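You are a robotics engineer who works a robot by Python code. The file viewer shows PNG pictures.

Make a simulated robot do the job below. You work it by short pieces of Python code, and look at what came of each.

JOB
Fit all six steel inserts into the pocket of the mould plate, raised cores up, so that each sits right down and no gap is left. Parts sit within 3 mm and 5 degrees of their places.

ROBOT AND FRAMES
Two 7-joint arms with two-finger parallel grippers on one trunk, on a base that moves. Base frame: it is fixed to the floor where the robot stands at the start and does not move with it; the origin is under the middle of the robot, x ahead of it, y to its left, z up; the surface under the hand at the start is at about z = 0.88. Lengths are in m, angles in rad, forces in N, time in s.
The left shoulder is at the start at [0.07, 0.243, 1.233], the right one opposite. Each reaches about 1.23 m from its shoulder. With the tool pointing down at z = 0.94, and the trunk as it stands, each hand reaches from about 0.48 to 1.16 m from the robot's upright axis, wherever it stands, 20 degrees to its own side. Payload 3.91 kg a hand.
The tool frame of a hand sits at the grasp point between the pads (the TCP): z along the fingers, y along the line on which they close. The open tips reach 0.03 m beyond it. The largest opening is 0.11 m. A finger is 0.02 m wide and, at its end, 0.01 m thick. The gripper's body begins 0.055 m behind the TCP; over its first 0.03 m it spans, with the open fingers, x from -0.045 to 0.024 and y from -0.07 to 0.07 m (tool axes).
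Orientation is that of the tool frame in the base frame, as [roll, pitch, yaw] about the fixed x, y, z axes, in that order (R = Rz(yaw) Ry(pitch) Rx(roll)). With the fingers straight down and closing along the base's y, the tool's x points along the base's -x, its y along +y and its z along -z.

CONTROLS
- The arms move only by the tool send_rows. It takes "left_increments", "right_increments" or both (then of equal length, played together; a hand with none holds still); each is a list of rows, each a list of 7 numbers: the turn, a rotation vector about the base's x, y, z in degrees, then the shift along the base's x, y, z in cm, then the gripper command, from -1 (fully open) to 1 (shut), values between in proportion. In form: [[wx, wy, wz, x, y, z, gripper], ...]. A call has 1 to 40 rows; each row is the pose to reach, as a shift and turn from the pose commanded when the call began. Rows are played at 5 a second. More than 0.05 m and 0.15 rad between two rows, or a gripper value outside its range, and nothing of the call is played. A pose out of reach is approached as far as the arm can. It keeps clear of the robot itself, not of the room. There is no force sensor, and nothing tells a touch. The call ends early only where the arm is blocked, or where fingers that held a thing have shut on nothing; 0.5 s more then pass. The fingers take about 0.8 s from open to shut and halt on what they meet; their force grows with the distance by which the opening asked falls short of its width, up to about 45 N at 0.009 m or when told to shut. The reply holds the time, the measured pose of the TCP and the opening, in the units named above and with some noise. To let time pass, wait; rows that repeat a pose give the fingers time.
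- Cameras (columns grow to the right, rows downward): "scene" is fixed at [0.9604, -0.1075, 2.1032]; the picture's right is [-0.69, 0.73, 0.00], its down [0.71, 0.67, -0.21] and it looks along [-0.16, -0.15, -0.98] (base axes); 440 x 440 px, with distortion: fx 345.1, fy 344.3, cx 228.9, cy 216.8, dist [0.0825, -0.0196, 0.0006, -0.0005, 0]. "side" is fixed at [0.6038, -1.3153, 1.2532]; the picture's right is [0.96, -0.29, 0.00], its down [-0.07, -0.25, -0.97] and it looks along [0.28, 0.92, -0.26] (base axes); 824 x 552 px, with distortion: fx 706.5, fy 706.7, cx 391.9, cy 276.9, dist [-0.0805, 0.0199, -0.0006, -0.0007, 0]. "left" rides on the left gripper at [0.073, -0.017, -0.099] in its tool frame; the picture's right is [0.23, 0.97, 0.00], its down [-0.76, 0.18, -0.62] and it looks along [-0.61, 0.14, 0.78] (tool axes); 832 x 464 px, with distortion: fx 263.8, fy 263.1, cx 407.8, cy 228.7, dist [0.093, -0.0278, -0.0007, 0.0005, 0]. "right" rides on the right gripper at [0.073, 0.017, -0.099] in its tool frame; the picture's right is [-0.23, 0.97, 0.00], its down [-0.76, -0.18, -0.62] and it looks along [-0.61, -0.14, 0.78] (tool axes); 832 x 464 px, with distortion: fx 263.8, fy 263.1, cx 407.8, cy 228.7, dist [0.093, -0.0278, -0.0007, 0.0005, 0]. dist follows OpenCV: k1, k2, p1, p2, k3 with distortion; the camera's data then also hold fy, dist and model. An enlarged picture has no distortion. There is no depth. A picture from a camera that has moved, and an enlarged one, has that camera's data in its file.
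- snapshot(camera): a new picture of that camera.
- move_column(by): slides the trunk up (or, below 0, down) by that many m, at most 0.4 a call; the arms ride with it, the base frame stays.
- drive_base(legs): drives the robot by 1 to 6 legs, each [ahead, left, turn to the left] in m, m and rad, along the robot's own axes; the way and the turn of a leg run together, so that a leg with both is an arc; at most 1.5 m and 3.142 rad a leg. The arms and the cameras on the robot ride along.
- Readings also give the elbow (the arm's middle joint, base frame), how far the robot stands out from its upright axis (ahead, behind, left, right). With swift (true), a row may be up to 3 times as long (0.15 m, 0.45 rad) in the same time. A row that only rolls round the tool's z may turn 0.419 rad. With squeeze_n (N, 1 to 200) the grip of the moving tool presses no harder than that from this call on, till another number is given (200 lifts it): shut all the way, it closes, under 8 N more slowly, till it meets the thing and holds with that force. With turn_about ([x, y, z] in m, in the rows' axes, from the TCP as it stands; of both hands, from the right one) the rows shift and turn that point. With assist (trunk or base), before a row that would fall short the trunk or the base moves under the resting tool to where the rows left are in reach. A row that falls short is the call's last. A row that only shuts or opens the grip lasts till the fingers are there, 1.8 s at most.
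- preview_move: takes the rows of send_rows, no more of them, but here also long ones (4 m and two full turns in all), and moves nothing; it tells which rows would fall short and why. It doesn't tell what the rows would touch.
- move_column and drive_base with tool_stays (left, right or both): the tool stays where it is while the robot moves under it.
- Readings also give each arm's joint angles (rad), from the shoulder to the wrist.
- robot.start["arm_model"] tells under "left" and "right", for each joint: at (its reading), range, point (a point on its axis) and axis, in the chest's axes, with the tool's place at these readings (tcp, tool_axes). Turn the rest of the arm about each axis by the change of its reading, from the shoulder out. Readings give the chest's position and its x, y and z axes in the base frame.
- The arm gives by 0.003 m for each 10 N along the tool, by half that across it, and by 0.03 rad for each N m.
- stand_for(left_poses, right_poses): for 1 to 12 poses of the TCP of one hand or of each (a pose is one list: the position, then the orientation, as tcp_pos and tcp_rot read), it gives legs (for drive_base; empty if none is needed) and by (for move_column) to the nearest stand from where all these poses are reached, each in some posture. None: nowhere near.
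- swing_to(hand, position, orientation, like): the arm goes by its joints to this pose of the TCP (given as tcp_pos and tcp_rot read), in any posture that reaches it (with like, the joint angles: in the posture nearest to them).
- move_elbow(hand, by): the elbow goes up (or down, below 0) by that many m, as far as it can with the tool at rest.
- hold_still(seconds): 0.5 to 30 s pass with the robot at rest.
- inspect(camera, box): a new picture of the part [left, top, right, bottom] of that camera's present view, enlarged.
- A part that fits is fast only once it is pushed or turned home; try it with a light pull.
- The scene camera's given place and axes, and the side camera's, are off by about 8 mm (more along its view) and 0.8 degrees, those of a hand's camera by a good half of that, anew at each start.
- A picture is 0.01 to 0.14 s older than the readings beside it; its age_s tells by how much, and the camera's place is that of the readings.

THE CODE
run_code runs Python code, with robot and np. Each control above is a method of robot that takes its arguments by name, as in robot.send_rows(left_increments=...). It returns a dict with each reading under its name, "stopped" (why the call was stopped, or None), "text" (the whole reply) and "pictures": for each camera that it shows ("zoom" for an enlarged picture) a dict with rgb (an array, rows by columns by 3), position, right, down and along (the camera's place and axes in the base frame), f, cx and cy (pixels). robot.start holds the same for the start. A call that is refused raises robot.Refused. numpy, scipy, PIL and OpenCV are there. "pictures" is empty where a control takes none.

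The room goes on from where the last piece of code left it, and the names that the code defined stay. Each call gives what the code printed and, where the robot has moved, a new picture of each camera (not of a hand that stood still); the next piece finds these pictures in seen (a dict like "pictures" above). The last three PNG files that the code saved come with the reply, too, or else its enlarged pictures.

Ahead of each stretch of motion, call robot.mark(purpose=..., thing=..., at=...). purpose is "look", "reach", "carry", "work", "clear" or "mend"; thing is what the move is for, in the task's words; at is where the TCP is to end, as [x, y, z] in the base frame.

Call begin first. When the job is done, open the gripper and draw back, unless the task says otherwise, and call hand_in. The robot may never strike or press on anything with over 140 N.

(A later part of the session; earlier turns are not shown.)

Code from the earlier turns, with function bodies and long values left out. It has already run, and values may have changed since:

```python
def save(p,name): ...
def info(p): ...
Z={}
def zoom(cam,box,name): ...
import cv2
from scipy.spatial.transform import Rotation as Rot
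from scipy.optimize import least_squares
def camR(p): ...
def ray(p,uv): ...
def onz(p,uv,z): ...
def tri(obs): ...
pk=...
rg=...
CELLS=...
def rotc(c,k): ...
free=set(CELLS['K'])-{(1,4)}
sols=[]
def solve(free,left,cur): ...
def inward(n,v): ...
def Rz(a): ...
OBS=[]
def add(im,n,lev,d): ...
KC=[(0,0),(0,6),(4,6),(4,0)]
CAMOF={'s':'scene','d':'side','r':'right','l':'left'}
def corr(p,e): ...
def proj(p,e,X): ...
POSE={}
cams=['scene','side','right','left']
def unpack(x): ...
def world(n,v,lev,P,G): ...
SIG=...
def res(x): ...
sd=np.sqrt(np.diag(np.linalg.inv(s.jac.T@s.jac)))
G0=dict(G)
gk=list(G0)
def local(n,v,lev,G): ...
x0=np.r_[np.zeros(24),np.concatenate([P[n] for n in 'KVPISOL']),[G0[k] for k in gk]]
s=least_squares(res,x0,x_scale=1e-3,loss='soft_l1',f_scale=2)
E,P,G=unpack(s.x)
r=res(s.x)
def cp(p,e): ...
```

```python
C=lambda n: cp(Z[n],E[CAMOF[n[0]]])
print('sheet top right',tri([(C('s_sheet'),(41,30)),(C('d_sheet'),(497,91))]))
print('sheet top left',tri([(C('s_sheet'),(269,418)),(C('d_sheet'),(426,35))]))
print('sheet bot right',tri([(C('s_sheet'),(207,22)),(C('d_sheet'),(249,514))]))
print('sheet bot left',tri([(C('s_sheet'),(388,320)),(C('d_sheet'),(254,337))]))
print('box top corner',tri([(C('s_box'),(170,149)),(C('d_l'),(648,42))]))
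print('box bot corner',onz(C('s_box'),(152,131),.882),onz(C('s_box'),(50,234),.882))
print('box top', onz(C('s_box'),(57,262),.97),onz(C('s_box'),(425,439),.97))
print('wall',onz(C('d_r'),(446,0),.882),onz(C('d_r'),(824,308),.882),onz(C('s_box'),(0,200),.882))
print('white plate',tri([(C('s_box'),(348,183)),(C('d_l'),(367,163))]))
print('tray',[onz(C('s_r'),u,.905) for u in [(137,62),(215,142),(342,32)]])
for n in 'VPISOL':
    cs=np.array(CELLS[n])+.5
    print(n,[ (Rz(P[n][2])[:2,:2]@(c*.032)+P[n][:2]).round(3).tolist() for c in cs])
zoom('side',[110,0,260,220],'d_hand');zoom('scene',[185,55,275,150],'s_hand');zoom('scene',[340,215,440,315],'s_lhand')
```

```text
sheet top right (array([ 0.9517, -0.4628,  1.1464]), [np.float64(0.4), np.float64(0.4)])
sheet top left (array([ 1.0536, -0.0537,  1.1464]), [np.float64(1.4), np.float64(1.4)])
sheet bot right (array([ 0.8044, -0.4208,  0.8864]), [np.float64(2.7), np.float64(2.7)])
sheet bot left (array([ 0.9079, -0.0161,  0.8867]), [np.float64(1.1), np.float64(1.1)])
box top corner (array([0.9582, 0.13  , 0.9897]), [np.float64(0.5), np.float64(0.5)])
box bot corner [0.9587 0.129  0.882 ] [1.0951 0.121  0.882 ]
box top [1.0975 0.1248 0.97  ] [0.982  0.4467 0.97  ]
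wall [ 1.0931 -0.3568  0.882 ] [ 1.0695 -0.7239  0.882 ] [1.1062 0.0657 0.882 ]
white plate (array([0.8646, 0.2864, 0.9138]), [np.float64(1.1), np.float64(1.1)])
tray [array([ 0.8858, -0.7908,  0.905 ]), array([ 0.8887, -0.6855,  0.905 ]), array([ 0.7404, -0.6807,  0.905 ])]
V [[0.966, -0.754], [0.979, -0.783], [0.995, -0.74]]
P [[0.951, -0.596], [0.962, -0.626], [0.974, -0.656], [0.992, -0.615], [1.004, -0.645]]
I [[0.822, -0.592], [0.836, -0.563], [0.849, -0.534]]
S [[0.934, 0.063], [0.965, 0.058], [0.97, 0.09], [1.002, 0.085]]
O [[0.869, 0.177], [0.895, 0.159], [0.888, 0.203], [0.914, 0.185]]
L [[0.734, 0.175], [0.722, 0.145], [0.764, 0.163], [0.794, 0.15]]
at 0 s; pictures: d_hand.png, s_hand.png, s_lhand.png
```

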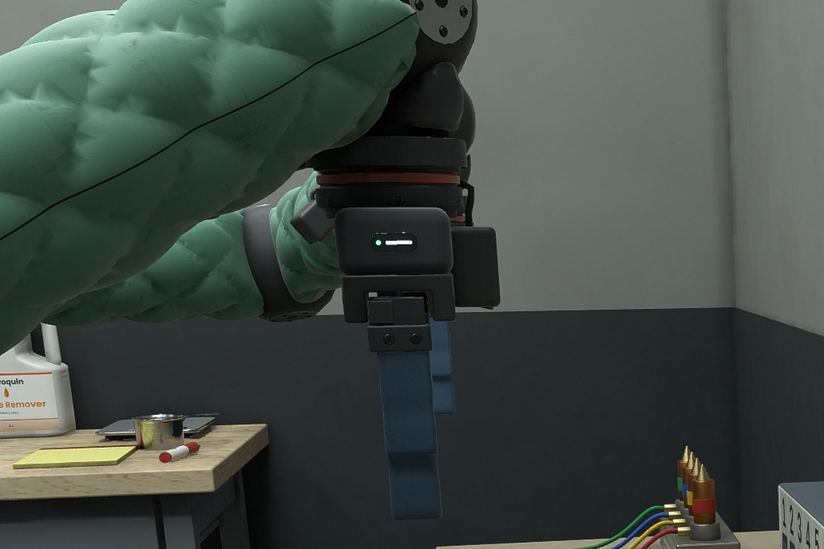

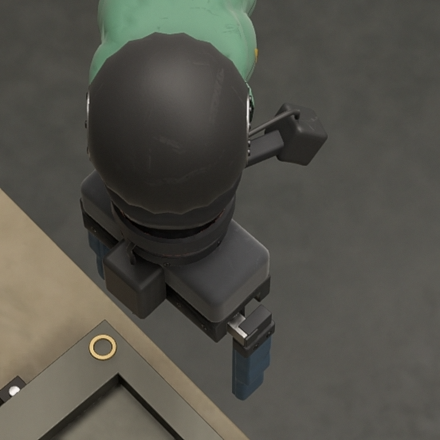

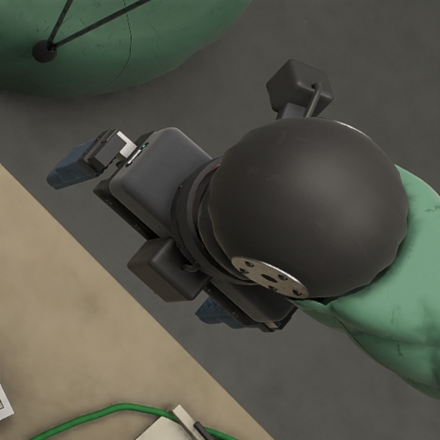

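```python
for i in range(4):
    r=robot.snapshot(camera='right')
    print({k:v for k,v in r.items() if k not in('pictures','text')}); print(info(r['pictures']['right']))
print(r['text'])
zoom('right',[190,120,690,400],'r_fing0');zoom('left',[130,100,660,380],'l_fing0');zoom('side',[150,130,230,220],'d_fing0')
```

```text
{'stopped': None, 'taken': ''}
{'position': array([ 0.533 , -0.457 ,  1.2547]), 'right': array([0.2269, 0.9739, 0.0003]), 'down': array([ 0.7621, -0.1777,  0.6226]), 'along': array([ 0.6064, -0.1411, -0.7825]), 'f': 263.8, 'cx': 407.8, 'cy': 228.7, 'fy': 263.1, 'dist': array([ 0.093 , -0.0278, -0.0007,  0.0005,  0.    ]), 'model': 'radial', 'age_s': 0.102, 'rgb': (464, 832, 3)}
{'stopped': None, 'taken': ''}
{'position': array([ 0.533 , -0.457 ,  1.2547]), 'right': array([0.2269, 0.9739, 0.0003]), 'down': array([ 0.7621, -0.1777,  0.6226]), 'along': array([ 0.6064, -0.1411, -0.7825]), 'f': 263.8, 'cx': 407.8, 'cy': 228.7, 'fy': 263.1, 'dist': array([ 0.093 , -0.0278, -0.0007,  0.0005,  0.    ]), 'model': 'radial', 'age_s': 0.102, 'rgb': (464, 832, 3)}
{'stopped': None, 'taken': ''}
{'position': array([ 0.533 , -0.457 ,  1.2547]), 'right': array([0.2269, 0.9739, 0.0003]), 'down': array([ 0.7621, -0.1777,  0.6226]), 'along': array([ 0.6064, -0.1411, -0.7825]), 'f': 263.8, 'cx': 407.8, 'cy': 228.7, 'fy': 263.1, 'dist': array([ 0.093 , -0.0278, -0.0007,  0.0005,  0.    ]), 'model': 'radial', 'age_s': 0.102, 'rgb': (464, 832, 3)}
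{'stopped': None, 'taken': ''}
{'position': array([ 0.533 , -0.457 ,  1.2547]), 'right': array([0.2269, 0.9739, 0.0003]), 'down': array([ 0.7621, -0.1777,  0.6226]), 'along': array([ 0.6064, -0.1411, -0.7825]), 'f': 263.8, 'cx': 407.8, 'cy': 228.7, 'fy': 263.1, 'dist': array([ 0.093 , -0.0278, -0.0007,  0.0005,  0.    ]), 'model': 'radial', 'age_s': 0.102, 'rgb': (464, 832, 3)}
taken
at 0 s; pictures: r_fing0.png, l_fing0.png, d_fing0.png
```

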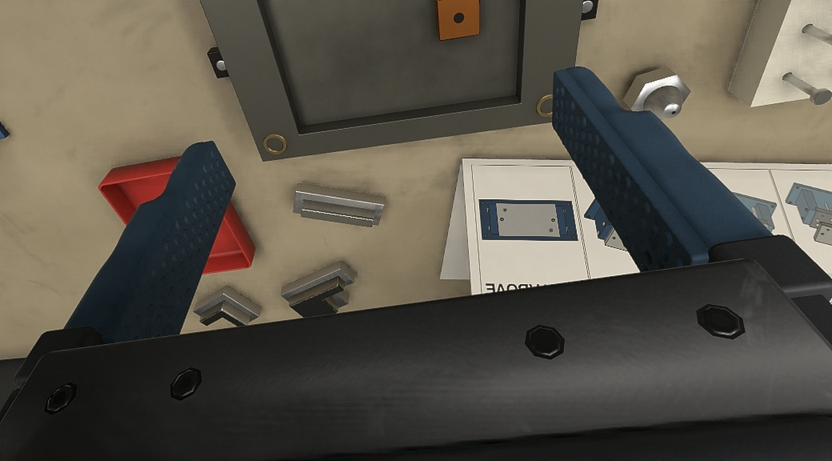

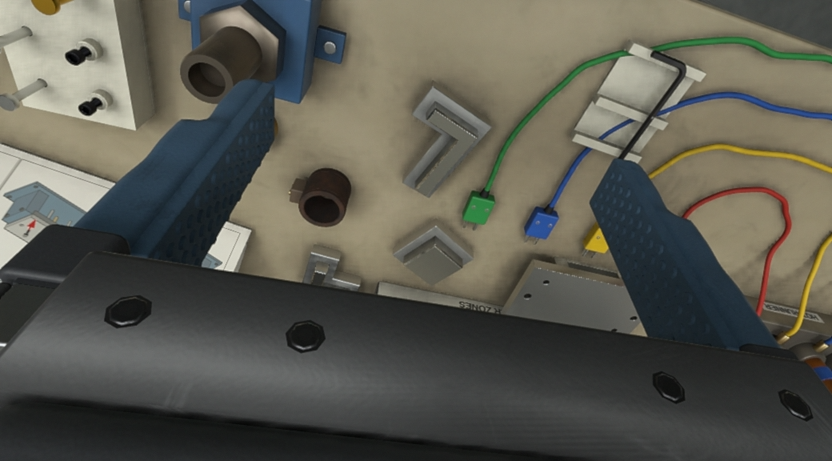

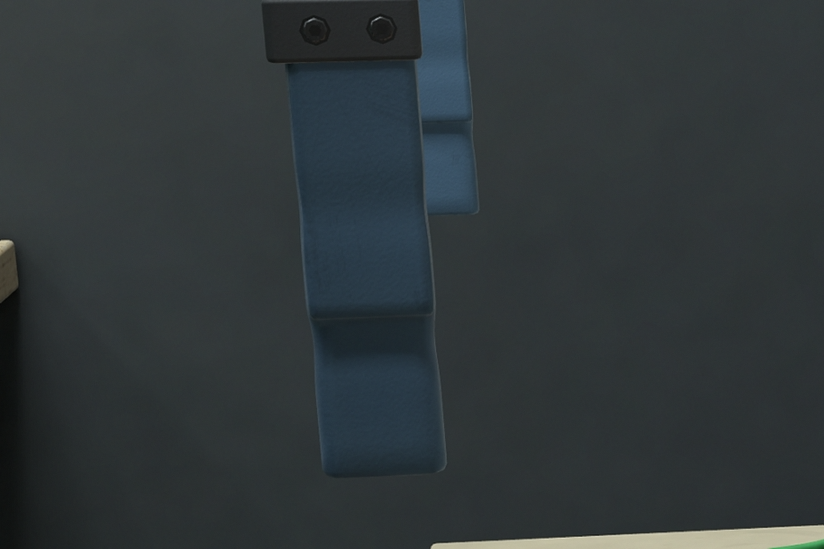

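```python
from scipy.interpolate import BSpline
CMD={'right':np.array([0.6056,-0.4739,1.1554,0.,0.11]),'left':np.array([0.6285,0.1234,1.143,0.,0.11])}
TGT={n:(k,d) for n,k,d,cs in sols[0]}
GRIP={'V':((1.16,.5),-64.7,-93.5),'I':((1.5,.5),-114.4,-183.5),'P':((1.75,1.),-249.3,-93.5),'L':((.5,1.25),-22.7,-3.5),'O':((1,1),54.2,-3.5),'S':((1.5,1),-8.3,86.5)}
def R2(a): return np.array([[np.cos(a),-np.sin(a)],[np.sin(a),np.cos(a)]])
def pick_xy(n): return P[n][:2]+R2(P[n][2])@(np.array(GRIP[n][0])*.032)
def tgt_pose(n,K=None):
    K=P['K'] if K is None else K
    k,d=TGT[n]; xy=K[:2]+R2(K[2])@(np.array(d)*.032); return np.array([xy[0],xy[1],K[2]+k*np.pi/2])
def place_xy(n):
    t=tgt_pose(n); return t[:2]+R2(t[2])@(np.array(GRIP[n][0])*.032)
def gcmd(w): return float(np.clip(1-2*w/.11,-1,1))
def torows(h,pts):
    c=CMD[h]; return [[0.,0.,float(p[3]-c[3])]+[float(100*(p[i]-c[i])) for i in range(3)]+[gcmd(p[4])] for p in pts]
def path(start,ctrl,v=.042,w=7.8,na=3,nd=4):
    c=np.array([start]+[list(q) for q in ctrl],float);k=min(2,len(c)-1)
    t=np.r_[[0]*k,np.linspace(0,1,len(c)-k+1),[1]*k];X=BSpline(t,c,k)(np.linspace(0,1,1500))
    d=np.diff(X,axis=0);ds=((np.linalg.norm(d[:,:3],axis=1)/v)**4+(np.abs(d[:,3])/w)**4)**.25+1e-9
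    S=np.r_[0,np.cumsum(ds)];N=max(2,int(np.ceil(S[-1]+(na+nd)/2)))
    tt=np.linspace(0,N,N*50+1);sp=np.minimum(1,np.minimum(tt/na,(N-tt)/nd));u=np.r_[0,np.cumsum((sp[1:]+sp[:-1])/2)];u=u[50::50]/u[-1]*S[-1]
    return np.array([np.interp(u,S,X[:,i]) for i in range(5)]).T
LOG=[]
def go(h,pts):
    r=robot.send_rows(**{h+'_increments':torows(h,pts)})
    CMD[h]=np.array(pts[-1],float);LOG.append((h,CMD[h].copy(),r))
    print('rows',len(pts),'stopped',r['stopped'],'clock',r['clock']);print(' cmd',CMD[h],'\n got',r[h+'_tcp_pos'],r[h+'_tcp_rot'],r[h+'_opening'],'\n q',r[h+'_joint angles'],'elbow',r[h+'_elbow'],'chest',r['chest position'])
    if r['stopped']: print(r['text'])
    return r
for n in GRIP: print(n,pick_xy(n),place_xy(n))
for h,seq in(('right','VIP'),('left','LOS')):
    pts=[]
    for n in seq:
        pts+=[[*pick_xy(n),.93,GRIP[n][1],.05],[*place_xy(n),.952,GRIP[n][2],.05]]
    for pp in ([pts] if h=='right' else [pts[:4],pts[4:]]):
        try: print(h,robot.preview_move(**{h+'_increments':torows(h,pp)})['text'])
        except robot.Refused as e: print('refused',e)
```

```text
V [ 0.9747 -0.7732] [ 0.6202 -0.4047]
I [ 0.8357 -0.5629] [ 0.6756 -0.5473]
P [ 0.9801 -0.6282] [ 0.6999 -0.4125]
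L [0.7566 0.1657] [ 0.6376 -0.5129]
O [0.8918 0.181 ] [ 0.6326 -0.4645]
S [0.9677 0.0742] [ 0.6955 -0.4844]
right right hand would fall short: row 1 (row 1: the arm is stretched; short by 0.011 m and 0.017 rad; another posture of the arm reaches the last pose; with assist the robot looks for a place from which the rows are in reach)
left left hand would fall short: row 2, 3, 4 (row 2: the arm would meet the other arm; short by 0.121 m and 0.07 rad; the last pose is in reach with the trunk moved by 0.1 m; with assist the robot looks for a place from which the rows are in reach)
left left hand would fall short: row 2 (row 2: the arm would meet the robot's body; short by 0.008 m and 0.017 rad; no clear posture reaches the last pose from here; it does with the base -0.071 m ahead and -0.071 to the left; it does with the tool turned by [-0.262, 0.017, 0.0] rad about the base axes; with assist the robot looks for a place from which the rows are in reach)
at 0 s; pictures: scene, side
```

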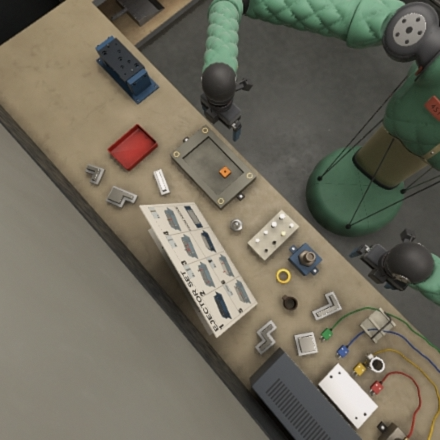

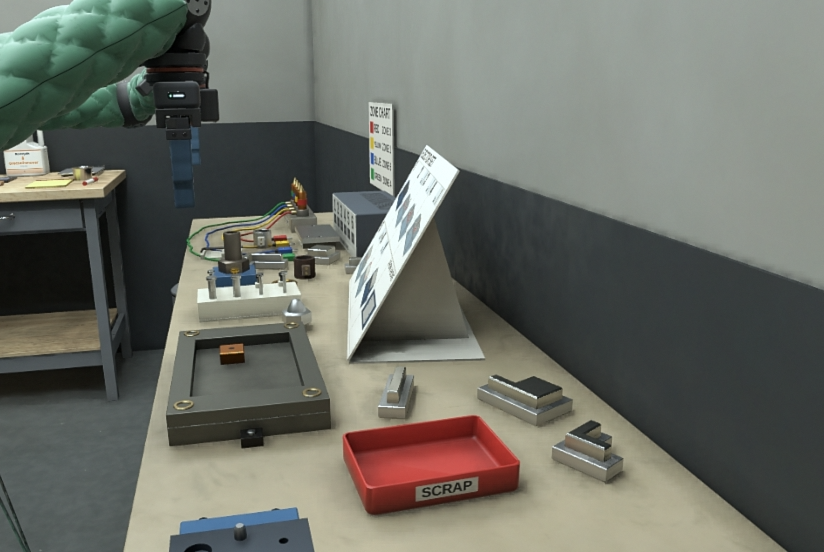

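```python
def pose6(xy,z,psi): 
    y=(np.radians(psi)+2*np.pi)%(2*np.pi)-np.pi
    return [float(xy[0]),float(xy[1]),z,np.pi,0.,float(y)]
PS={h:[q for n in seq for q in(pose6(pick_xy(n),.93,GRIP[n][1]),pose6(place_xy(n),.952,GRIP[n][2]))] for h,seq in(('right','VIP'),('left','LOS'))}
r=robot.stand_for(left_poses=PS['left'],right_poses=PS['right']);print(r['text'])
AM=robot.start['arm_model']
def fk(h,q):
    m=AM[h];R=np.eye(3);t=np.zeros(3);pts=[]
    for i in range(7):
        p=np.array(m['point'][i]);a=np.array(m['axis'][i]);a/=np.linalg.norm(a);pts.append(R@p+t)
        Ri=Rot.from_rotvec(a*(q[i]-m['at'][i])).as_matrix();t=R@(p-Ri@p)+t;R=R@Ri
    return R@np.array(m['tcp'])+t,R@np.array(m['tool_axes']).T,np.array(pts)
RT0=np.diag([-1.,1,-1])
def ik(h,q,pos,psi,chest):
    lo,hi=np.array(AM[h]['range']).T;Rt=Rz(np.radians(psi))@RT0
    def f(x):
        p,R,_=fk(h,x);return np.r_[(p+chest-pos)*10,Rot.from_matrix(R@Rt.T).as_rotvec()*3,(x-q)*.03]
    s=least_squares(f,np.clip(q,lo+1e-4,hi-1e-4),bounds=(lo,hi));return s.x,np.abs(s.fun[:6]).max()
for b in([.02,-.2],[.03,-.15]):
    chest=np.array([.009+b[0],-.002+b[1],1.232]);print('base',b)
    for h,seq in(('right','VIP'),('left','LOS')):
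        q=np.array(AM[h]['at']);cur=CMD[h][:4]+[b[0],b[1],0,0]
        for n in seq:
            for tg in([*pick_xy(n),.93,GRIP[n][1]],[*place_xy(n),.952,GRIP[n][2]]):
                for w in np.linspace(cur,tg,13)[1:]: q,e=ik(h,q,w[:3],w[3],chest)
                cur=np.array(tg);print(h,n,q.round(2),round(e,4),'elbow',(fk(h,q)[2][3]+chest).round(2))
```

```text
legs: [[0.15, -0.15, 0.0]]
by: 0.0
base [0.02, -0.2]
right V [ 1.07  0.71 -0.76  0.98 -2.14  1.73 -1.94] 0.0001 elbow [ 0.48 -0.78  1.06]
right V [ 0.71  0.76 -0.75  2.2  -1.99  2.01 -0.42] 0.0001 elbow [ 0.38 -0.8   0.94]
right I [ 0.84  0.76 -0.7   1.64 -2.08  1.88 -0.57] 0.0 elbow [ 0.41 -0.8   0.98]
right I [ 0.58  0.85 -0.49  2.05 -2.02  2.01  0.82] 0.0 elbow [ 0.32 -0.84  0.95]
right P [ 0.96  0.52 -0.52  1.13 -2.38  1.89  1.4 ] 0.0 elbow [ 0.5  -0.7   0.99]
right P [ 0.85  0.76 -0.86  2.02 -1.96  1.92 -0.5 ] 0.0 elbow [ 0.42 -0.79  0.98]
left L [ 1.28  1.05 -1.42  1.84 -1.73  1.52 -2.75] 0.0 elbow [0.38 0.49 1.15]
left L [ 1.3  -0.04 -1.47  1.58 -1.83  1.68 -1.61] 0.0 elbow [ 0.61 -0.02  1.1 ]
left O [ 1.25  0.85 -1.31  1.47 -1.78  1.58 -1.61] 0.0 elbow [0.46 0.43 1.12]
left O [ 1.3   0.05 -1.47  1.68 -1.83  1.69 -1.6 ] 0.0 elbow [0.61 0.03 1.09]
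left S [ 1.34  0.63 -1.4   1.25 -1.75  1.55 -2.67] 0.0001 elbow [0.54 0.33 1.14]
left S [ 1.23 -0.01 -1.36  1.51 -1.92  1.75 -0.18] 0.0001 elbow [0.6  0.   1.06]
base [0.03, -0.15]
right V [ 1.08  0.75 -0.75  0.94 -2.14  1.72 -2.01] 0.0001 elbow [ 0.48 -0.74  1.07]
right V [ 0.63  0.83 -0.64  2.22 -1.98  2.01 -0.5 ] 0.0 elbow [ 0.35 -0.78  0.94]
right I [ 0.78  0.8  -0.62  1.64 -2.09  1.9  -0.65] 0.0 elbow [ 0.4  -0.76  0.98]
right I [ 0.49  0.9  -0.38  2.05 -2.02  2.01  0.73] 0.0 elbow [ 0.3  -0.81  0.95]
right P [ 0.94  0.55 -0.46  1.13 -2.4   1.89  1.33] 0.0 elbow [ 0.5  -0.66  0.99]
right P [ 0.79  0.83 -0.78  2.04 -1.96  1.92 -0.57] 0.0 elbow [ 0.39 -0.77  0.98]
left L [ 1.28  1.   -1.43  1.89 -1.75  1.53 -2.66] 0.0 elbow [0.41 0.53 1.15]
left L [ 1.31 -0.13 -1.48  1.49 -1.84  1.67 -1.61] 0.0 elbow [ 0.61 -0.01  1.1 ]
left O [ 1.25  0.82 -1.31  1.52 -1.79  1.59 -1.52] 0.0 elbow [0.48 0.46 1.12]
left O [ 1.3  -0.04 -1.48  1.6  -1.83  1.68 -1.59] 0.0 elbow [0.62 0.03 1.1 ]
left S [ 1.34  0.59 -1.41  1.29 -1.76  1.56 -2.6 ] 0.0 elbow [0.56 0.36 1.13]
left S [ 1.23 -0.1  -1.37  1.43 -1.93  1.75 -0.17] 0.0001 elbow [0.61 0.   1.07]
at 0 s; pictures: scene, side
```

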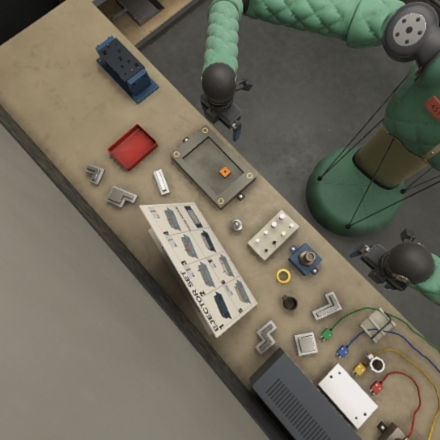

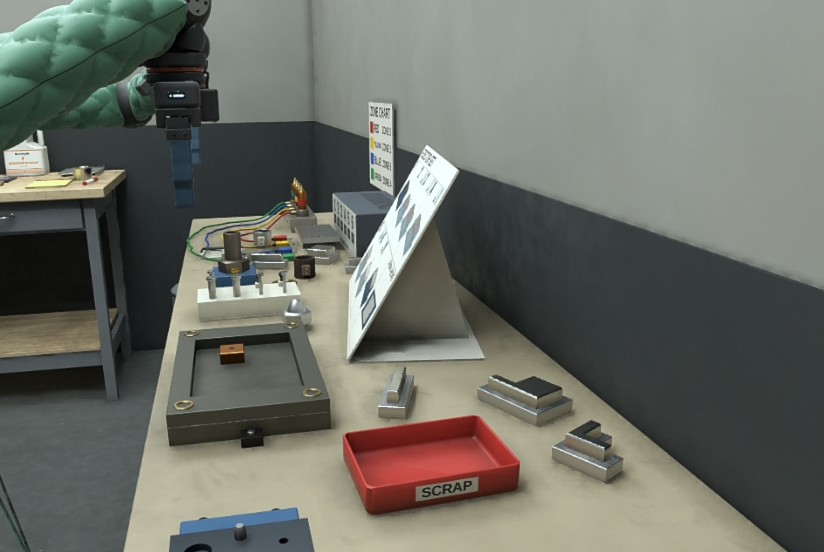

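```python
print('nozzle top',tri([(cp(robot.start['pictures']['scene'],E['scene']),(309,259)),(cp(robot.start['pictures']['side'],E['side']),(232,232)),(cp(robot.start['pictures']['left'],E['left']),(266,145))]))
for b in([.05,-.2,.15],):
    chest=np.array([.009+b[0],-.002+b[1],1.232+b[2]]);print('base',b)
    for h,seq in(('right','VIP'),('left','LOS')):
        q=np.array(AM[h]['at']);cur=CMD[h][:4]+[b[0],b[1],b[2],0]
        for n in seq:
            for tg in([*pick_xy(n),.93,GRIP[n][1]],[*place_xy(n),.952,GRIP[n][2]]):
                for w in np.linspace(cur,tg,13)[1:]: q,e=ik(h,q,w[:3],w[3],chest)
                cur=np.array(tg);print(h,n,q.round(2),round(e,4),'elbow',(fk(h,q)[2][3]+chest).round(2))
# gripper body, from the pictures
tc=np.array([0.6056,-0.4739,1.1554])
for nm,u,y in [('tip',(418,519),-.06),('carriage bot',(400,352),-.07),('rail bot',(346,322),-.05),('body bot',(395,275),-.055),('body top',(393,208),-.055),('box bot',(498,307),-.02),('box top',(495,228),-.02),('body l',(336,240),-.055),('body r',(453,240),-.055),('carr l',(369,345),-.07),('carr r',(431,345),-.07),('rail r',(455,318),-.05)]:
    o,d=ray(C('d_hand'),u);print(nm,o+d*(tc[1]+y-o[1])/d[1]-tc)
for nm,u,z in [('rail corner',(216,342),.056),('body corner',(270,292),.08),('body top end',(248,285),.1),('carriage',(262,330),.05),('other end',(81,195),.08),('box',(145,318),.06)]:
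    print(nm,onz(C('s_hand'),u,tc[2]+z)-tc)
for u in [(747,258),(42,353)]: print('rail r',onz(C('r_fing0'),u,tc[2]+.055)-tc)
for u in [(215,143),(235,183),(555,72),(553,125)]: print('tip r',onz(C('r_fing0'),u,tc[2]-.03)-tc,onz(Z['r_fing0'],u,tc[2]-.03)-tc)
tl=CMD['left'][:3]
for u in [(273,82),(274,138),(612,160),(590,203)]: print('tip l',onz(C('l_fing0'),u,tl[2]-.03)-tl,onz(Z['l_fing0'],u,tl[2]-.03)-tl)
```

```text
nozzle top (array([ 0.6914, -0.0009,  0.9924]), [np.float64(6.6), np.float64(3.6), np.float64(4.2)])
base [0.05, -0.2, 0.15]
right V [ 0.91  0.71 -0.76  0.97 -2.16  1.56 -1.95] 0.0001 elbow [ 0.47 -0.77  1.15]
right V [ 0.42  0.73 -0.73  2.16 -2.27  1.88 -0.55] 0.0 elbow [ 0.32 -0.78  1.01]
right I [ 0.6   0.7  -0.61  1.61 -2.26  1.76 -0.65] 0.0 elbow [ 0.39 -0.77  1.05]
right I [ 0.23  0.65 -0.28  2.02 -2.38  1.98  0.59] 0.0 elbow [ 0.26 -0.76  0.97]
right P [ 0.73  0.36 -0.21  1.13 -2.72  1.82  1.23] 0.0 elbow [ 0.49 -0.63  1.03]
right P [ 0.54  0.69 -0.75  1.99 -2.24  1.85 -0.63] 0.0 elbow [ 0.37 -0.77  1.03]
left L [ 1.13  1.04 -1.52  1.81 -1.87  1.32 -2.73] 0.0 elbow [0.4  0.49 1.26]
left L [ 1.1  -0.04 -1.54  1.54 -2.04  1.61 -1.64] 0.0 elbow [ 0.6  -0.01  1.14]
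left O [ 1.05  0.84 -1.28  1.45 -1.89  1.43 -1.61] 0.0 elbow [0.46 0.42 1.2 ]
left O [ 1.09  0.05 -1.54  1.65 -2.04  1.61 -1.63] 0.0 elbow [0.6  0.04 1.14]
left S [ 1.18  0.63 -1.43  1.24 -1.84  1.4  -2.67] 0.0 elbow [0.55 0.33 1.22]
left S [ 0.98 -0.01 -1.36  1.48 -2.17  1.71 -0.24] 0.0001 elbow [ 0.58 -0.    1.09]
tip [ 0.0016 -0.06   -0.0279]
carriage bot [-0.     -0.07    0.0454]
rail bot [-0.0212 -0.05    0.0574]
body bot [ 0.0006 -0.055   0.0769]
body top [ 0.0022 -0.055   0.1045]
box bot [ 0.0446 -0.02    0.0612]
box top [ 0.0457 -0.02    0.0961]
body l [-0.022  -0.055   0.0916]
body r [ 0.0258 -0.055   0.0911]
carr l [-0.0123 -0.07    0.0486]
carr r [ 0.0129 -0.07    0.048 ]
rail r [ 0.0243 -0.05    0.0581]
rail corner [0.0236 0.0554 0.056 ]
body corner [-0.0121  0.0646  0.08  ]
body top end [0.0018 0.0597 0.1   ]
carriage [-0.0032  0.0677  0.05  ]
other end [ 0.0196 -0.0588  0.08  ]
box [0.0431 0.0158 0.06  ]
rail r [-0.0171  0.0595  0.055 ]
rail r [-0.0173 -0.0583  0.055 ]
tip r [-0.0056 -0.0548 -0.03  ] [-0.0008 -0.0547 -0.03  ]
tip r [ 0.0126 -0.0553 -0.03  ] [ 0.0174 -0.0552 -0.03  ]
tip r [-0.0065  0.0594 -0.03  ] [-0.0013  0.0599 -0.03  ]
tip r [ 0.013   0.0593 -0.03  ] [ 0.0184  0.0598 -0.03  ]
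tip l [-0.0047 -0.0539 -0.03  ] [-0.0111 -0.0531 -0.03  ]
tip l [ 0.0153 -0.0535 -0.03  ] [ 0.0086 -0.0527 -0.03  ]
tip l [-0.0025  0.0618 -0.03  ] [-0.0092  0.0609 -0.03  ]
tip l [ 0.0168  0.0627 -0.03  ] [ 0.0098  0.0618 -0.03  ]
at 0 s; pictures: none, as the robot has not moved
```

```python
robot.mark(purpose='reach',thing='small corner-shaped steel insert',at=[*map(float,pick_xy('V')),0.93])
r=robot.move_column(by=0.15,tool_stays='both');print(r['text'])
r=robot.drive_base(legs=[[0.05,-0.20,0.0]],tool_stays='left');print(r['text'])
RD=r
```

```text
clock: 2.8
left_tcp_pos: [0.6292, 0.124, 1.1435]
left_tcp_rot: [3.14, -0.003, 3.141]
left_opening: 0.1098
left_joint angles: [1.351, 0.791, -1.408, 2.145, -1.703, 1.658, -1.805]
left_elbow: [0.4671, 0.5989, 1.3005]
right_tcp_pos: [0.6051, -0.4733, 1.155]
right_tcp_rot: [3.14, -0.005, -3.14]
right_opening: 0.1101
right_joint angles: [0.667, 1.312, -0.614, 2.124, -1.712, 1.731, -2.445]
right_elbow: [0.1927, -0.7597, 1.2762]
trunk travel left (down, up): [-0.828, 0.112]
robot x, y, heading: [0.0033, 0.001, 0.004]
stands out: [0.682, 0.27, 0.683, 0.856]
chest position: [0.012, -0.0025, 1.3807]
chest axes: [[1.0, 0.0, -0.0079], [0.0, 1.0, 0.002], [0.0079, -0.002, 1.0]]
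clock: 7.4
left_tcp_pos: [0.6289, 0.122, 1.1425]
left_tcp_rot: [3.14, -0.003, -3.141]
left_opening: 0.1098
left_joint angles: [1.302, 1.215, -1.37, 2.267, -1.679, 1.59, -2.1]
left_elbow: [0.3363, 0.536, 1.328]
right_tcp_pos: [0.6537, -0.6756, 1.1553]
right_tcp_rot: [3.14, -0.005, -3.138]
right_opening: 0.1101
right_joint angles: [0.665, 1.312, -0.616, 2.121, -1.714, 1.728, -2.45]
right_elbow: [0.2416, -0.9609, 1.2758]
trunk travel left (down, up): [-0.828, 0.112]
robot x, y, heading: [0.0498, -0.2023, 0.004]
stands out: [0.665, 0.27, 0.82, 0.855]
chest position: [0.0595, -0.204, 1.3821]
chest axes: [[1.0, 0.0009, -0.0069], [-0.0009, 1.0, 0.0012], [0.0069, -0.0012, 1.0]]
at 7 s; pictures: scene, right, side
```

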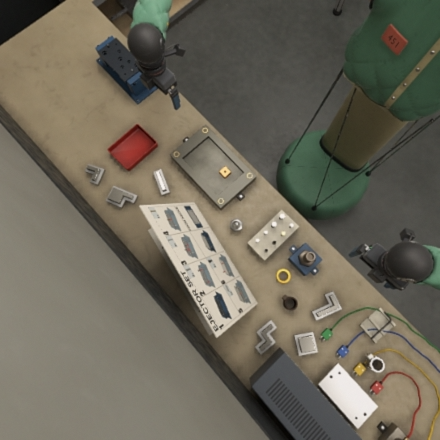

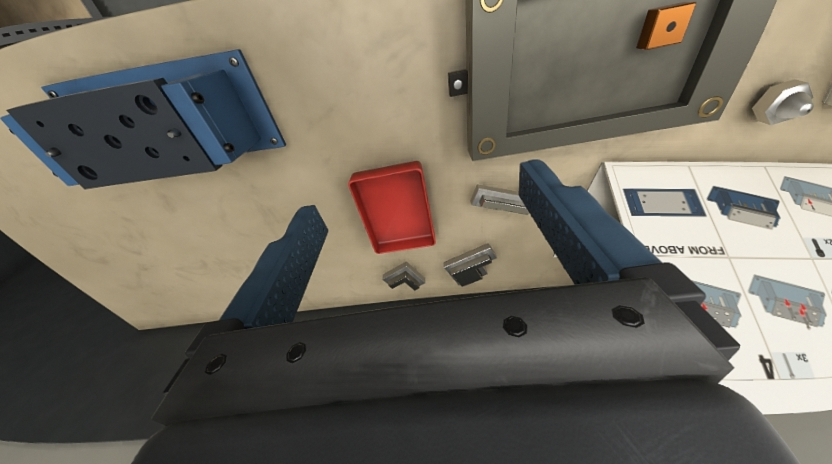

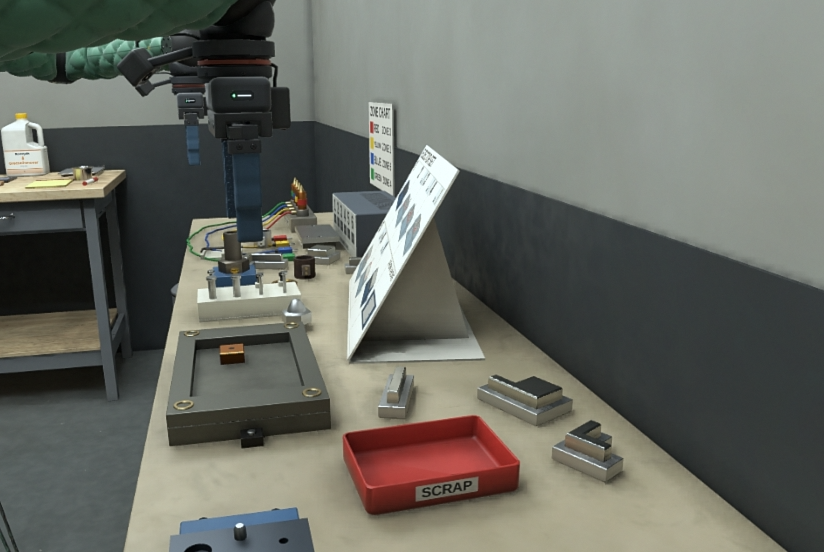

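```python
CMD['right']=np.array([0.6537,-0.6756,1.1553,0.1,0.11]);CMD['left']=np.array([0.6289,0.1225,1.1428,0.,0.11])
zoom('right',[455,0,775,175],'r1_plate');zoom('right',[370,175,540,300],'r1_r');zoom('side',[190,110,310,255],'d1_fing')
print(info(Z['r1_plate']))
xy=pick_xy('V')
pts=path(CMD['right'],[[xy[0]-.01,xy[1]+.003,1.05,-64.7,.04],[*xy,.972,-64.7,.04]])
print(len(pts),robot.preview_move(right_increments=torows('right',pts))['text'])
pp=[]
for n in 'VIP': pp+=[[*pick_xy(n),.93,GRIP[n][1],.05],[*place_xy(n),.952,GRIP[n][2],.05]]
print(robot.preview_move(right_increments=torows('right',pp))['text'])
```

```text
{'position': array([ 0.5809, -0.6586,  1.2562]), 'right': array([0.2251, 0.9744, 0.0012]), 'down': array([ 0.7634, -0.1771,  0.6212]), 'along': array([ 0.6055, -0.1389, -0.7837]), 'f': 723.9, 'cx': -117.1, 'cy': 596.9, 'age_s': 0.083, 'rgb': (461, 832, 3)}
15 every row is in reach
every row is in reach
at 7 s; pictures: scene, side, r1_plate.png, r1_r.png, d1_fing.png
```

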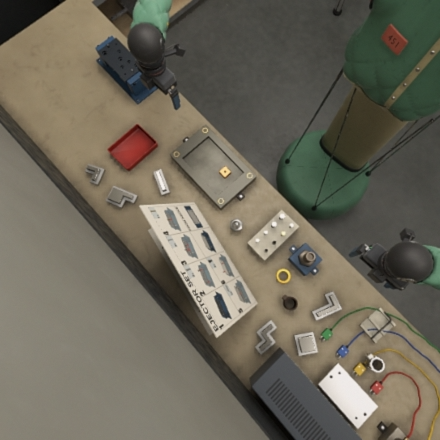

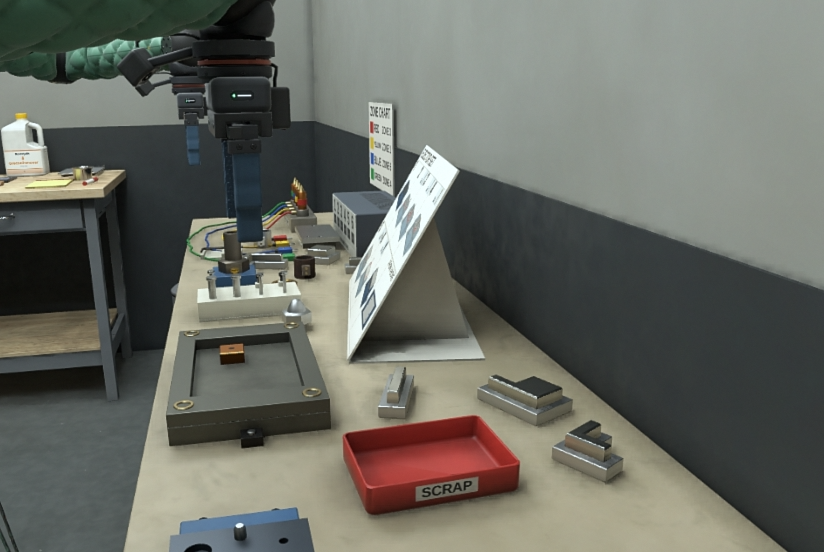

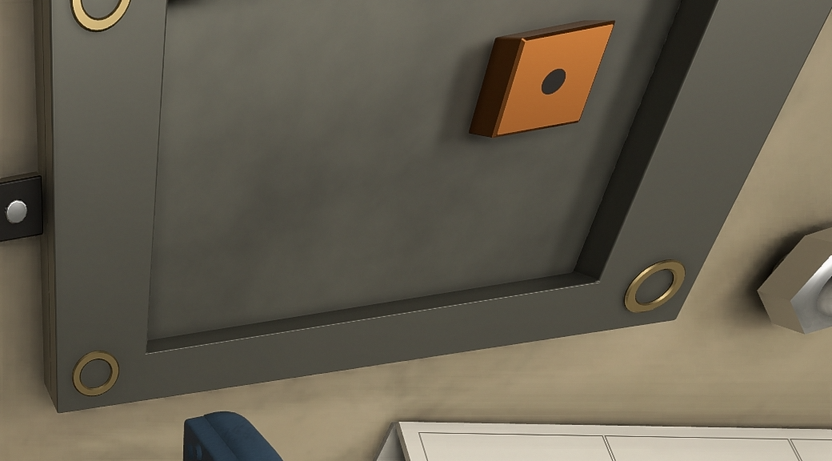

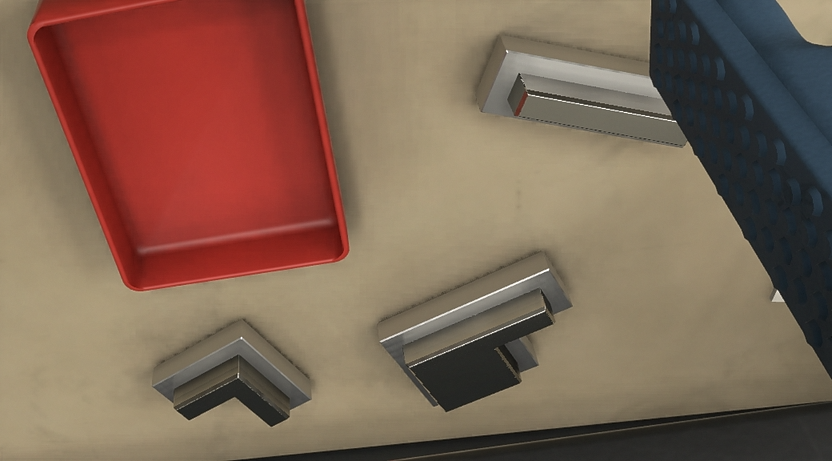

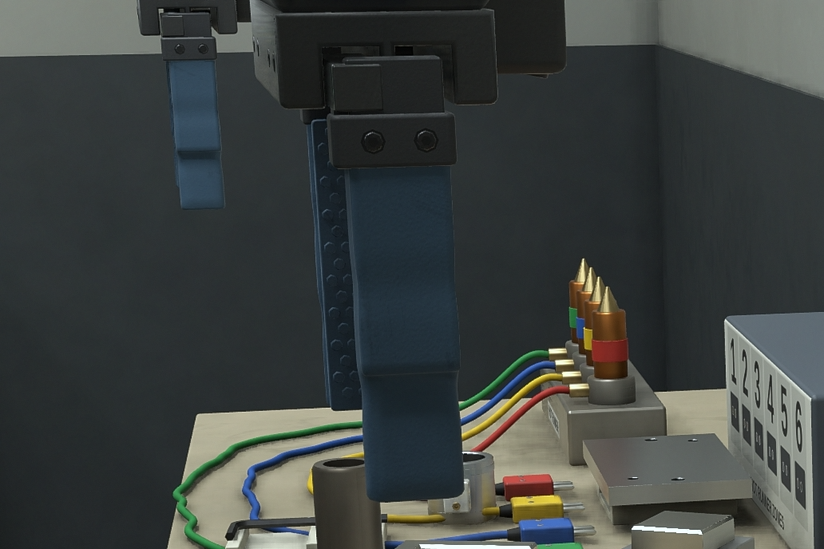

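```python
add('r1_plate','K','t',{(4,0):(146,353),(4,6):(599,282)});add('r1_plate','K','o',{(4,0):(58,412),(4,6):(676,319)});add('r1_plate','K','r',{(4,0):(95.5,373.5),(4,6):(654.5,287)});add('r1_plate','K','boss',{(0,0):(553.5,81.5)})
add('r1_r','V','bm',{(0,0):(241,338),(2,0):(153,385),(0,2):(310,402)});add('r1_r','V','ct',{(0,0):(238,375),(2,0):(177,408),(2,1):(190,420),(1,2):(271,426),(1,1):(236,397)})
add('r1_r','P','bm',{(0,0):(551,268),(3,0):(379,341),(0,1):(572,305),(1,2):(537,364)});add('r1_r','P','ct',{(0,0):(546,310),(3,0):(411,367),(3,2):(447,412),(1,2):(519,382)})
add('r1_r','I','bm',{(0,1):(506,50),(0,0):(481,112)})
robot.mark(purpose='reach',thing='small corner-shaped steel insert',at=[*map(float,pick_xy('V')),0.93])
r=go('right',pts);RR={'r2':r}
zoom('right',[300,90,560,290],'r2_V');zoom('side',[520,360,660,490],'d2_V')
```

```text
rows 15 stopped None clock 11.5
 cmd [  0.9747  -0.7732   0.972  -64.7      0.04  ] 
 got [0.9744, -0.7712, 0.9753] [-3.139, -0.005, 2.012] 0.0411 
 q [0.932, 0.759, -0.752, 1.084, -2.124, 1.635, -1.895] elbow [0.4641, -0.7993, 1.1598] chest [0.0615, -0.2022, 1.3818]
at 12 s; pictures: scene, right, side, r2_V.png, d2_V.png
```

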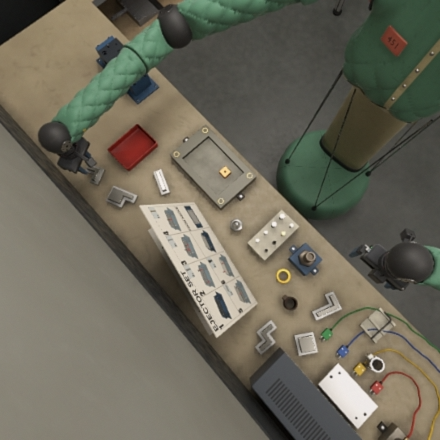

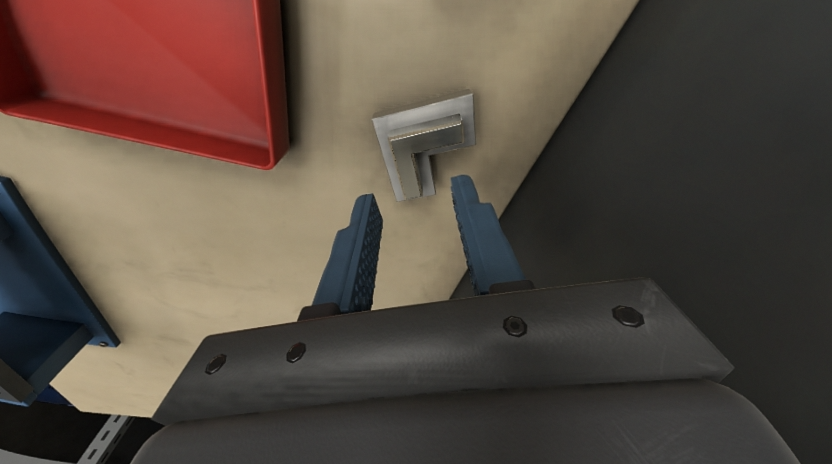

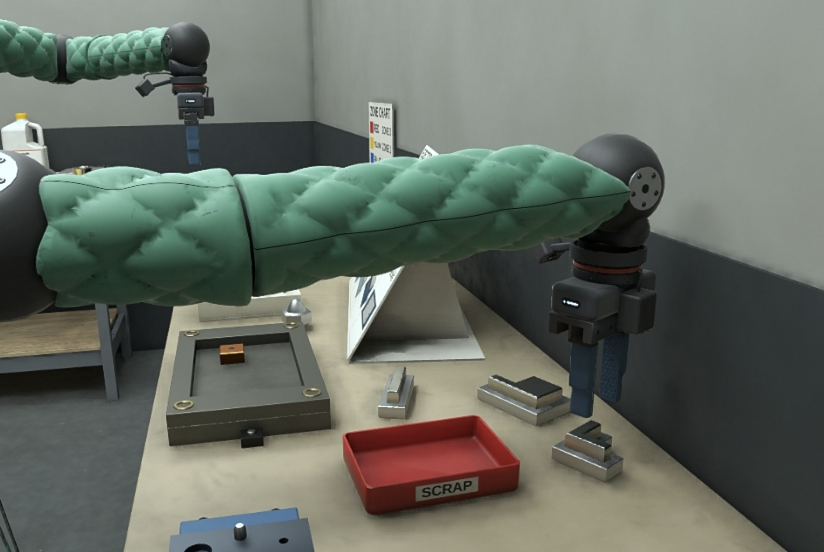

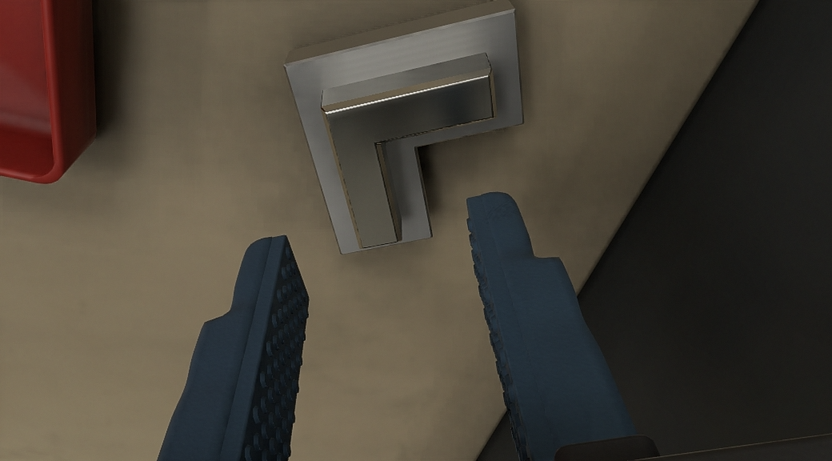

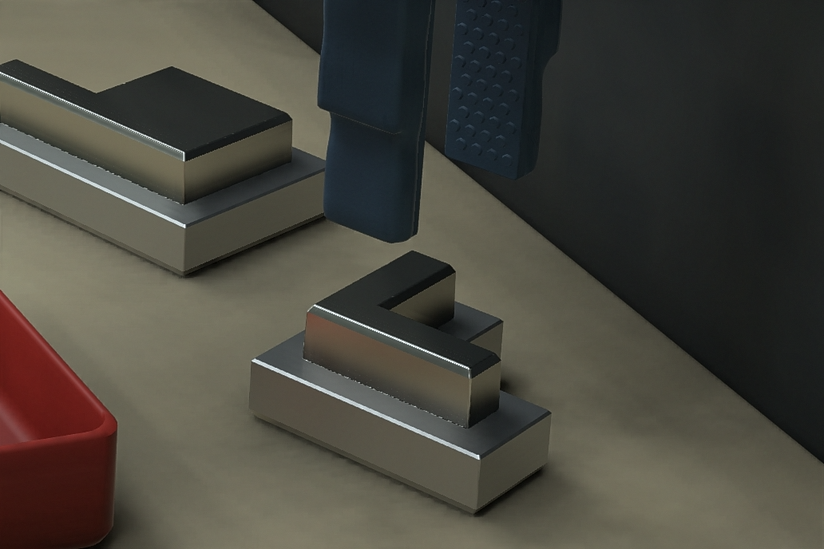

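```python
import re
RR.update({'r':robot.start,'l':robot.start,'r1':RD})
STOPIM={'r':'r_plate','l':'l_l','r1':'r1_plate','r2':'r2_V'}
add('r2_V','V','bm',{(0,0):(285,66),(0,2):(515,9),(1,2):(523,123),(1,1):(416,147),(2,1):(431,237),(2,0):(341,254)})
add('r2_V','V','ct',{(0,0):(327,113),(0,2):(489,75),(1,2):(491,117),(1,1):(375,144),(2,1):(395,242),(2,0):(362,247)})
add('d2_V','V','b',{(0,0):(251,362),(2,0):(479,459),(2,1):(551,412)})
FOBS=[]
def addf(im,stop,d):
    for k,uv in d.items(): FOBS.append((im,stop,k,np.array(uv,float)))
# key: (sign x, sign y, kind) kind 0: inner tip corner ; 1: middle of inner bottom edge ; 2: middle of outer bottom edge
addf('r_fing0','r',{(1,-1,0):(215,142),(-1,-1,0):(235,183),(1,1,0):(555,72),(-1,1,0):(553,125)})
addf('l_fing0','l',{(1,-1,0):(273,82),(-1,-1,0):(274,138),(1,1,0):(612,160),(-1,1,0):(590,203)})
addf('r2_V','r2',{(1,-1,0):(286,236),(-1,-1,0):(309,298),(1,1,0):(467,198)})
addf('d2_V','r2',{(0,1,1):(483,170),(0,-1,2):(358,232)})
addf('d1_fing','r1',{(0,-1,2):(416,499)})
addf('d_fing0','r',{(0,-1,2):(385,475)})
addf('d1_fing','l',{(0,-1,2):(203,208)})
def Tof(r,h): return np.array(r[h+'_tcp_pos'],float),Rot.from_euler('xyz',r[h+'_tcp_rot']).as_matrix()
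HAND={'r':'right','l':'left'}
MN={'right':np.array([.073,.017,-.099]),'left':np.array([.073,-.017,-.099])}
MR={'right':camR(dict(right=[-.228,.974,0],down=[-.761,-.178,-.624],along=[-.607,-.142,.782])),'left':camR(dict(right=[.228,.974,0],down=[-.761,.178,-.624],along=[-.607,.142,.782]))}
X={}
for c in cams: X['E'+c]=E[c].copy()
for h in HAND.values(): X['M'+h]=np.zeros(6)
for n in 'KVPISOL': X['P'+n]=P[n].copy()
for k in gk: X['G'+k]=np.array([G[k]])
X['F']=np.array([.0095,0.,.028,.03,.007])
from functools import lru_cache
inward=lru_cache(None)(inward)
def rv(w): return cv2.Rodrigues(np.asarray(w,float))[0]
def lg(R): return np.array([R[2,1]-R[1,2],R[0,2]-R[2,0],R[1,0]-R[0,1]])/2
_TC={};_RC={}
def tool(st,X):
    if st not in _TC: _TC[st]=Tof(RR[st],HAND[st[0]])
    p,R=_TC[st];d=X['T'+st];return p+d[:3],rv(d[3:])@R
def RC(im):
    if im not in _RC: _RC[im]=camR(Z[im])
    return _RC[im]
def campose(im,X):
    c=CAMOF[im[0]];e=X['E'+c]
    if im[0] in 'sd': o,R=np.array(Z[im]['position']),RC(im)
    else:
        p,Rt=tool(im.split('_')[0],X);o,R=p+Rt@MN[c],Rt@MR[c]
    return o+R@e[:3],R@rv(e[3:])
def pj(im,X,W):
    o,R=campose(im,X);q=(np.atleast_2d(W)-o)@R;p=Z[im];return q[:,:2]/q[:,2:]*p['f']+[p['cx'],p['cy']]
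def Gof(X): return {k:X['G'+k][0] for k in gk}
def objT(n,X):
    p=X['P'+n]
    if len(p)==3: return np.array([p[0],p[1],X['Gzp'][0] if n=='K' else X['Gzt'][0]]),rv([0,0,p[2]])
    return np.array([p[0],p[1],p[3]]),rv([p[4],p[5],0])@rv([0,0,p[2]])
EXTRA={}
def terms():
    T={};grp={}
    for o in OBS: grp.setdefault((o[0],o[1]),[]).append(o)
    def ck(im): return ['E'+CAMOF[im[0]]]+([] if im[0] in 'sd' else ['T'+im.split('_')[0]])
    for (im,n),os_ in grp.items():
        def f(X,im=im,n=n,os_=os_):
            G=Gof(X);t,R=objT(n,X);W=np.array([local(n[0],o[2],o[3],G) for o in os_])@R.T+t
            return ((pj(im,X,W)-np.array([o[4] for o in os_]))/1.2).ravel()
        T[(im,n)]=(f,ck(im)+['P'+n]+['G'+k for k in gk])
    for i,(im,st,k,uv) in enumerate(FOBS):
        def f(X,im=im,st=st,k=k,uv=uv):
            F=X['F'];w=RR[st][HAND[st[0]]+'_opening']/2;p,R=tool(st,X)
            l=[k[0]*F[0],k[1]*(w+(F[4] if k[2]==2 else F[1])),F[2] if k[2]==0 else F[3]]
            return (pj(im,X,p+R@l)[0]-uv)/2.
        T[(im,'fing',k)]=(f,ck(im)+['F','T'+st])
    for st,im in STOPIM.items():
        X.setdefault('T'+st,np.zeros(6))
        def f(X,st=st,im=im):
            h=HAND[st[0]];p,R=tool(st,X);m=X['M'+h]
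            return np.r_[X['T'+st]/np.repeat([.0005,.0015],3),(p+R@(MN[h]+m[:3])-Z[im]['position'])/.0005,lg(R@MR[h]@rv(m[3:])@RC(im).T)/.0015]
        T[('stop',st)]=(f,['T'+st,'M'+HAND[st[0]]])
    for c in cams: T[('pri',c)]=(lambda X,c=c:X['E'+c]/SIG[c],['E'+c])
    for h in HAND.values(): T[('mnt',h)]=(lambda X,h=h:X['M'+h]/np.repeat([.0003,.002],3),['M'+h])
    T['F']=(lambda X:(X['F']-[.0095,0,.0285,.03,.007])/[.0007,.0007,.001,.0005,.002],['F'])
    T['zt']=(lambda X:(X['Gzt']-.88)/.003,['Gzt'])
    T.update(EXTRA);return T
def fit(it=6,show=3):
    T=terms();ks=list(X);off=dict(zip(ks,np.cumsum([0]+[len(X[k]) for k in ks])));n=sum(len(X[k]) for k in ks)
    for _ in range(it):
        H=np.eye(n)*1e-3;b=np.zeros(n);allr=[]
        for nm,(f,deps) in T.items():
            r=f(X);allr.append(r);J=np.zeros((len(r),n))
            for k in set(deps):
                for j in range(len(X[k])):
                    X[k][j]+=1e-6;J[:,off[k]+j]=(f(X)-r)/1e-6;X[k][j]-=1e-6
            w=1/np.sqrt(1+(r/2)**2);H+=J.T@(J*w[:,None]);b+=J.T@(r*w)
        d=-np.linalg.solve(H,b)
        for k in ks: X[k]=X[k]+d[off[k]:off[k]+len(X[k])]
    sd=np.sqrt(np.diag(np.linalg.inv(H)));global SD,P,G
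    SD={k:sd[off[k]:off[k]+len(X[k])] for k in ks};P={k[1:]:v for k,v in X.items() if k[0]=='P'};G=Gof(X)
    print('rms',np.concatenate(allr).std().round(2),'step',np.abs(d).max())
    for nm,(f,deps) in T.items():
        r=f(X)
        if np.abs(r).max()>show: print(' big',nm,r.round(1))
fit(show=2.2)
for k in X:
    if k[0]!='G': print(k,X[k],(SD[k]*1000).round(1))
print({k:round(float(v)*1000,2) for k,v in G.items()},SD['Gzt'])
print('tool',tool('r2',X)[0],'pick',pick_xy('V'),np.degrees(P['V'][2]))
```

```text
rms 0.76 step 3.1012916283301904e-06
 big ('s_V', 'V') [-2.6  0.9 -0.5  0.6  0.9 -0.8  1.2  0.3 -0.  -1.8 -1.3 -1.6]
 big ('r1_r', 'V') [ 0.6 -0.7 -0.1  0.3  1.  -3.   0.3  1.5 -0.4  1.  -0.5 -0.6  0.3 -0.1 -0.7 -1. ]
Escene [ 0.0038 -0.0039  0.0067  0.0082 -0.0023 -0.0096] [2.2 2.9 1.3 2.3 1.7 0.9]
Eside [ 0.0006  0.0069 -0.002  -0.0013 -0.0052  0.0071] [0.9 0.7 0.8 0.6 1.1 0.5]
Eright [-0.0033 -0.0058 -0.0008 -0.0021 -0.0036 -0.0041] [0.3 0.5 0.5 1.4 1.4 1.3]
Eleft [-0.0027 -0.0004  0.0013 -0.0047 -0.0059 -0.0017] [0.6 0.7 0.9 2.6 2.9 2.5]
Mright [-0.0001  0.     -0.0002 -0.0014  0.0005  0.0002] [0.2 0.2 0.3 1.1 1.  1. ]
Mleft [ 0.0002  0.     -0.0001 -0.0008  0.0005 -0.0012] [0.3 0.3 0.3 1.5 1.4 1.5]
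PK [ 0.5924 -0.5613 -0.0611] [0.4 0.4 1.1]
PV [ 0.9412 -0.749  -1.1304] [0.4 0.4 1.6]
PP [ 0.9272 -0.59   -1.2094] [0.4 0.4 1.6]
PI [ 0.8275 -0.6161  1.1448] [0.3 0.4 1.5]
PS [ 0.9123  0.0453 -0.1451] [0.7 0.7 3. ]
PO [ 0.844   0.1693 -0.6249] [0.8 0.9 3.3]
PL [ 0.723   0.1914 -1.9664] [0.8 0.8 2.7]
F [0.0094 0.0007 0.0288 0.0298 0.0093] [0.2 0.2 0.7 0.5 0.8]
Tr [-0.0005 -0.0002  0.0003  0.0002  0.0008 -0.0004] [0.3 0.3 0.3 1.  1.  1. ]
Tl [-0.0003 -0.0001  0.0011 -0.0002 -0.0015 -0.0001] [0.4 0.4 0.4 1.2 1.3 1.2]
Tr1 [ 0.0002  0.0002  0.0007 -0.     -0.0013 -0.0007] [0.3 0.3 0.3 1.  1.  1. ]
Tr2 [ 0.0002  0.0001 -0.0006 -0.0001  0.0009  0.0008] [0.3 0.3 0.3 1.1 1.2 1.1]
{'c': 31.88, 'g': 0.29, 'hb': 15.57, 'hc': 30.31, 'ins': 9.26, 'zt': 880.46, 'zp': 917.84, 'kg': 0.73, 'dp': 15.54, 'rim': 23.71, 'rx': 6.12, 'ry': 24.28, 'rimy': 41.73, 'chz': 2.02, 'chx': 1.3, 'bz': 1.86} [0.0007]
tool [ 0.9746 -0.7711  0.9747] pick [ 0.9715 -0.7757] -64.76869779640057
at 12 s; pictures: none, as the robot has not moved
```

```python
def pick_xy(n): return P[n][:2]+R2(P[n][2])@(np.array(GRIP[n][0])*G['c'])
def tgt_pose(n,K=None):
    K=P['K'] if K is None else K
    k,d=TGT[n]; xy=K[:2]+R2(K[2])@(np.array(d)*G['c']); return np.array([xy[0],xy[1],K[2]+k*np.pi/2])
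def psi_of(R,near):
    a=np.degrees(np.arctan2(-R[0,1],R[1,1]));return near+(a-near+180)%360-180
def near(a,b): return b+(a-b+180)%360-180
def offs(h,st):
    p,R=tool(st,X);return CMD[h][:4]-np.r_[p,psi_of(R,CMD[h][3])]
o=offs('right','r2');print(o)
g=np.r_[pick_xy('V'),G['zt']+G['hb']+.03+.0033,np.degrees(P['V'][2])]+o
pts=path(CMD['right'],[[g[0],g[1],g[2]+.025,g[3],.032],[*g,.028]],v=.02,na=2,nd=3)
r=go('right',pts);RR['r3']=r
zoom('right',[300,110,560,310],'r3_V');zoom('side',[535,405,640,490],'d3_V')
```

```text
[ 0.0002 -0.0021 -0.0027 -0.0238]
rows 5 stopped None clock 12.8
 cmd [  0.9715  -0.7777   0.9266 -64.7925   0.028 ] 
 got [0.9721, -0.7756, 0.929] [3.14, -0.007, 2.014] 0.0299 
 q [0.894, 0.74, -0.744, 1.038, -2.142, 1.574, -1.923] elbow [0.4584, -0.7925, 1.1433] chest [0.0616, -0.2021, 1.3816]
at 13 s; pictures: scene, right, side, r3_V.png, d3_V.png
```

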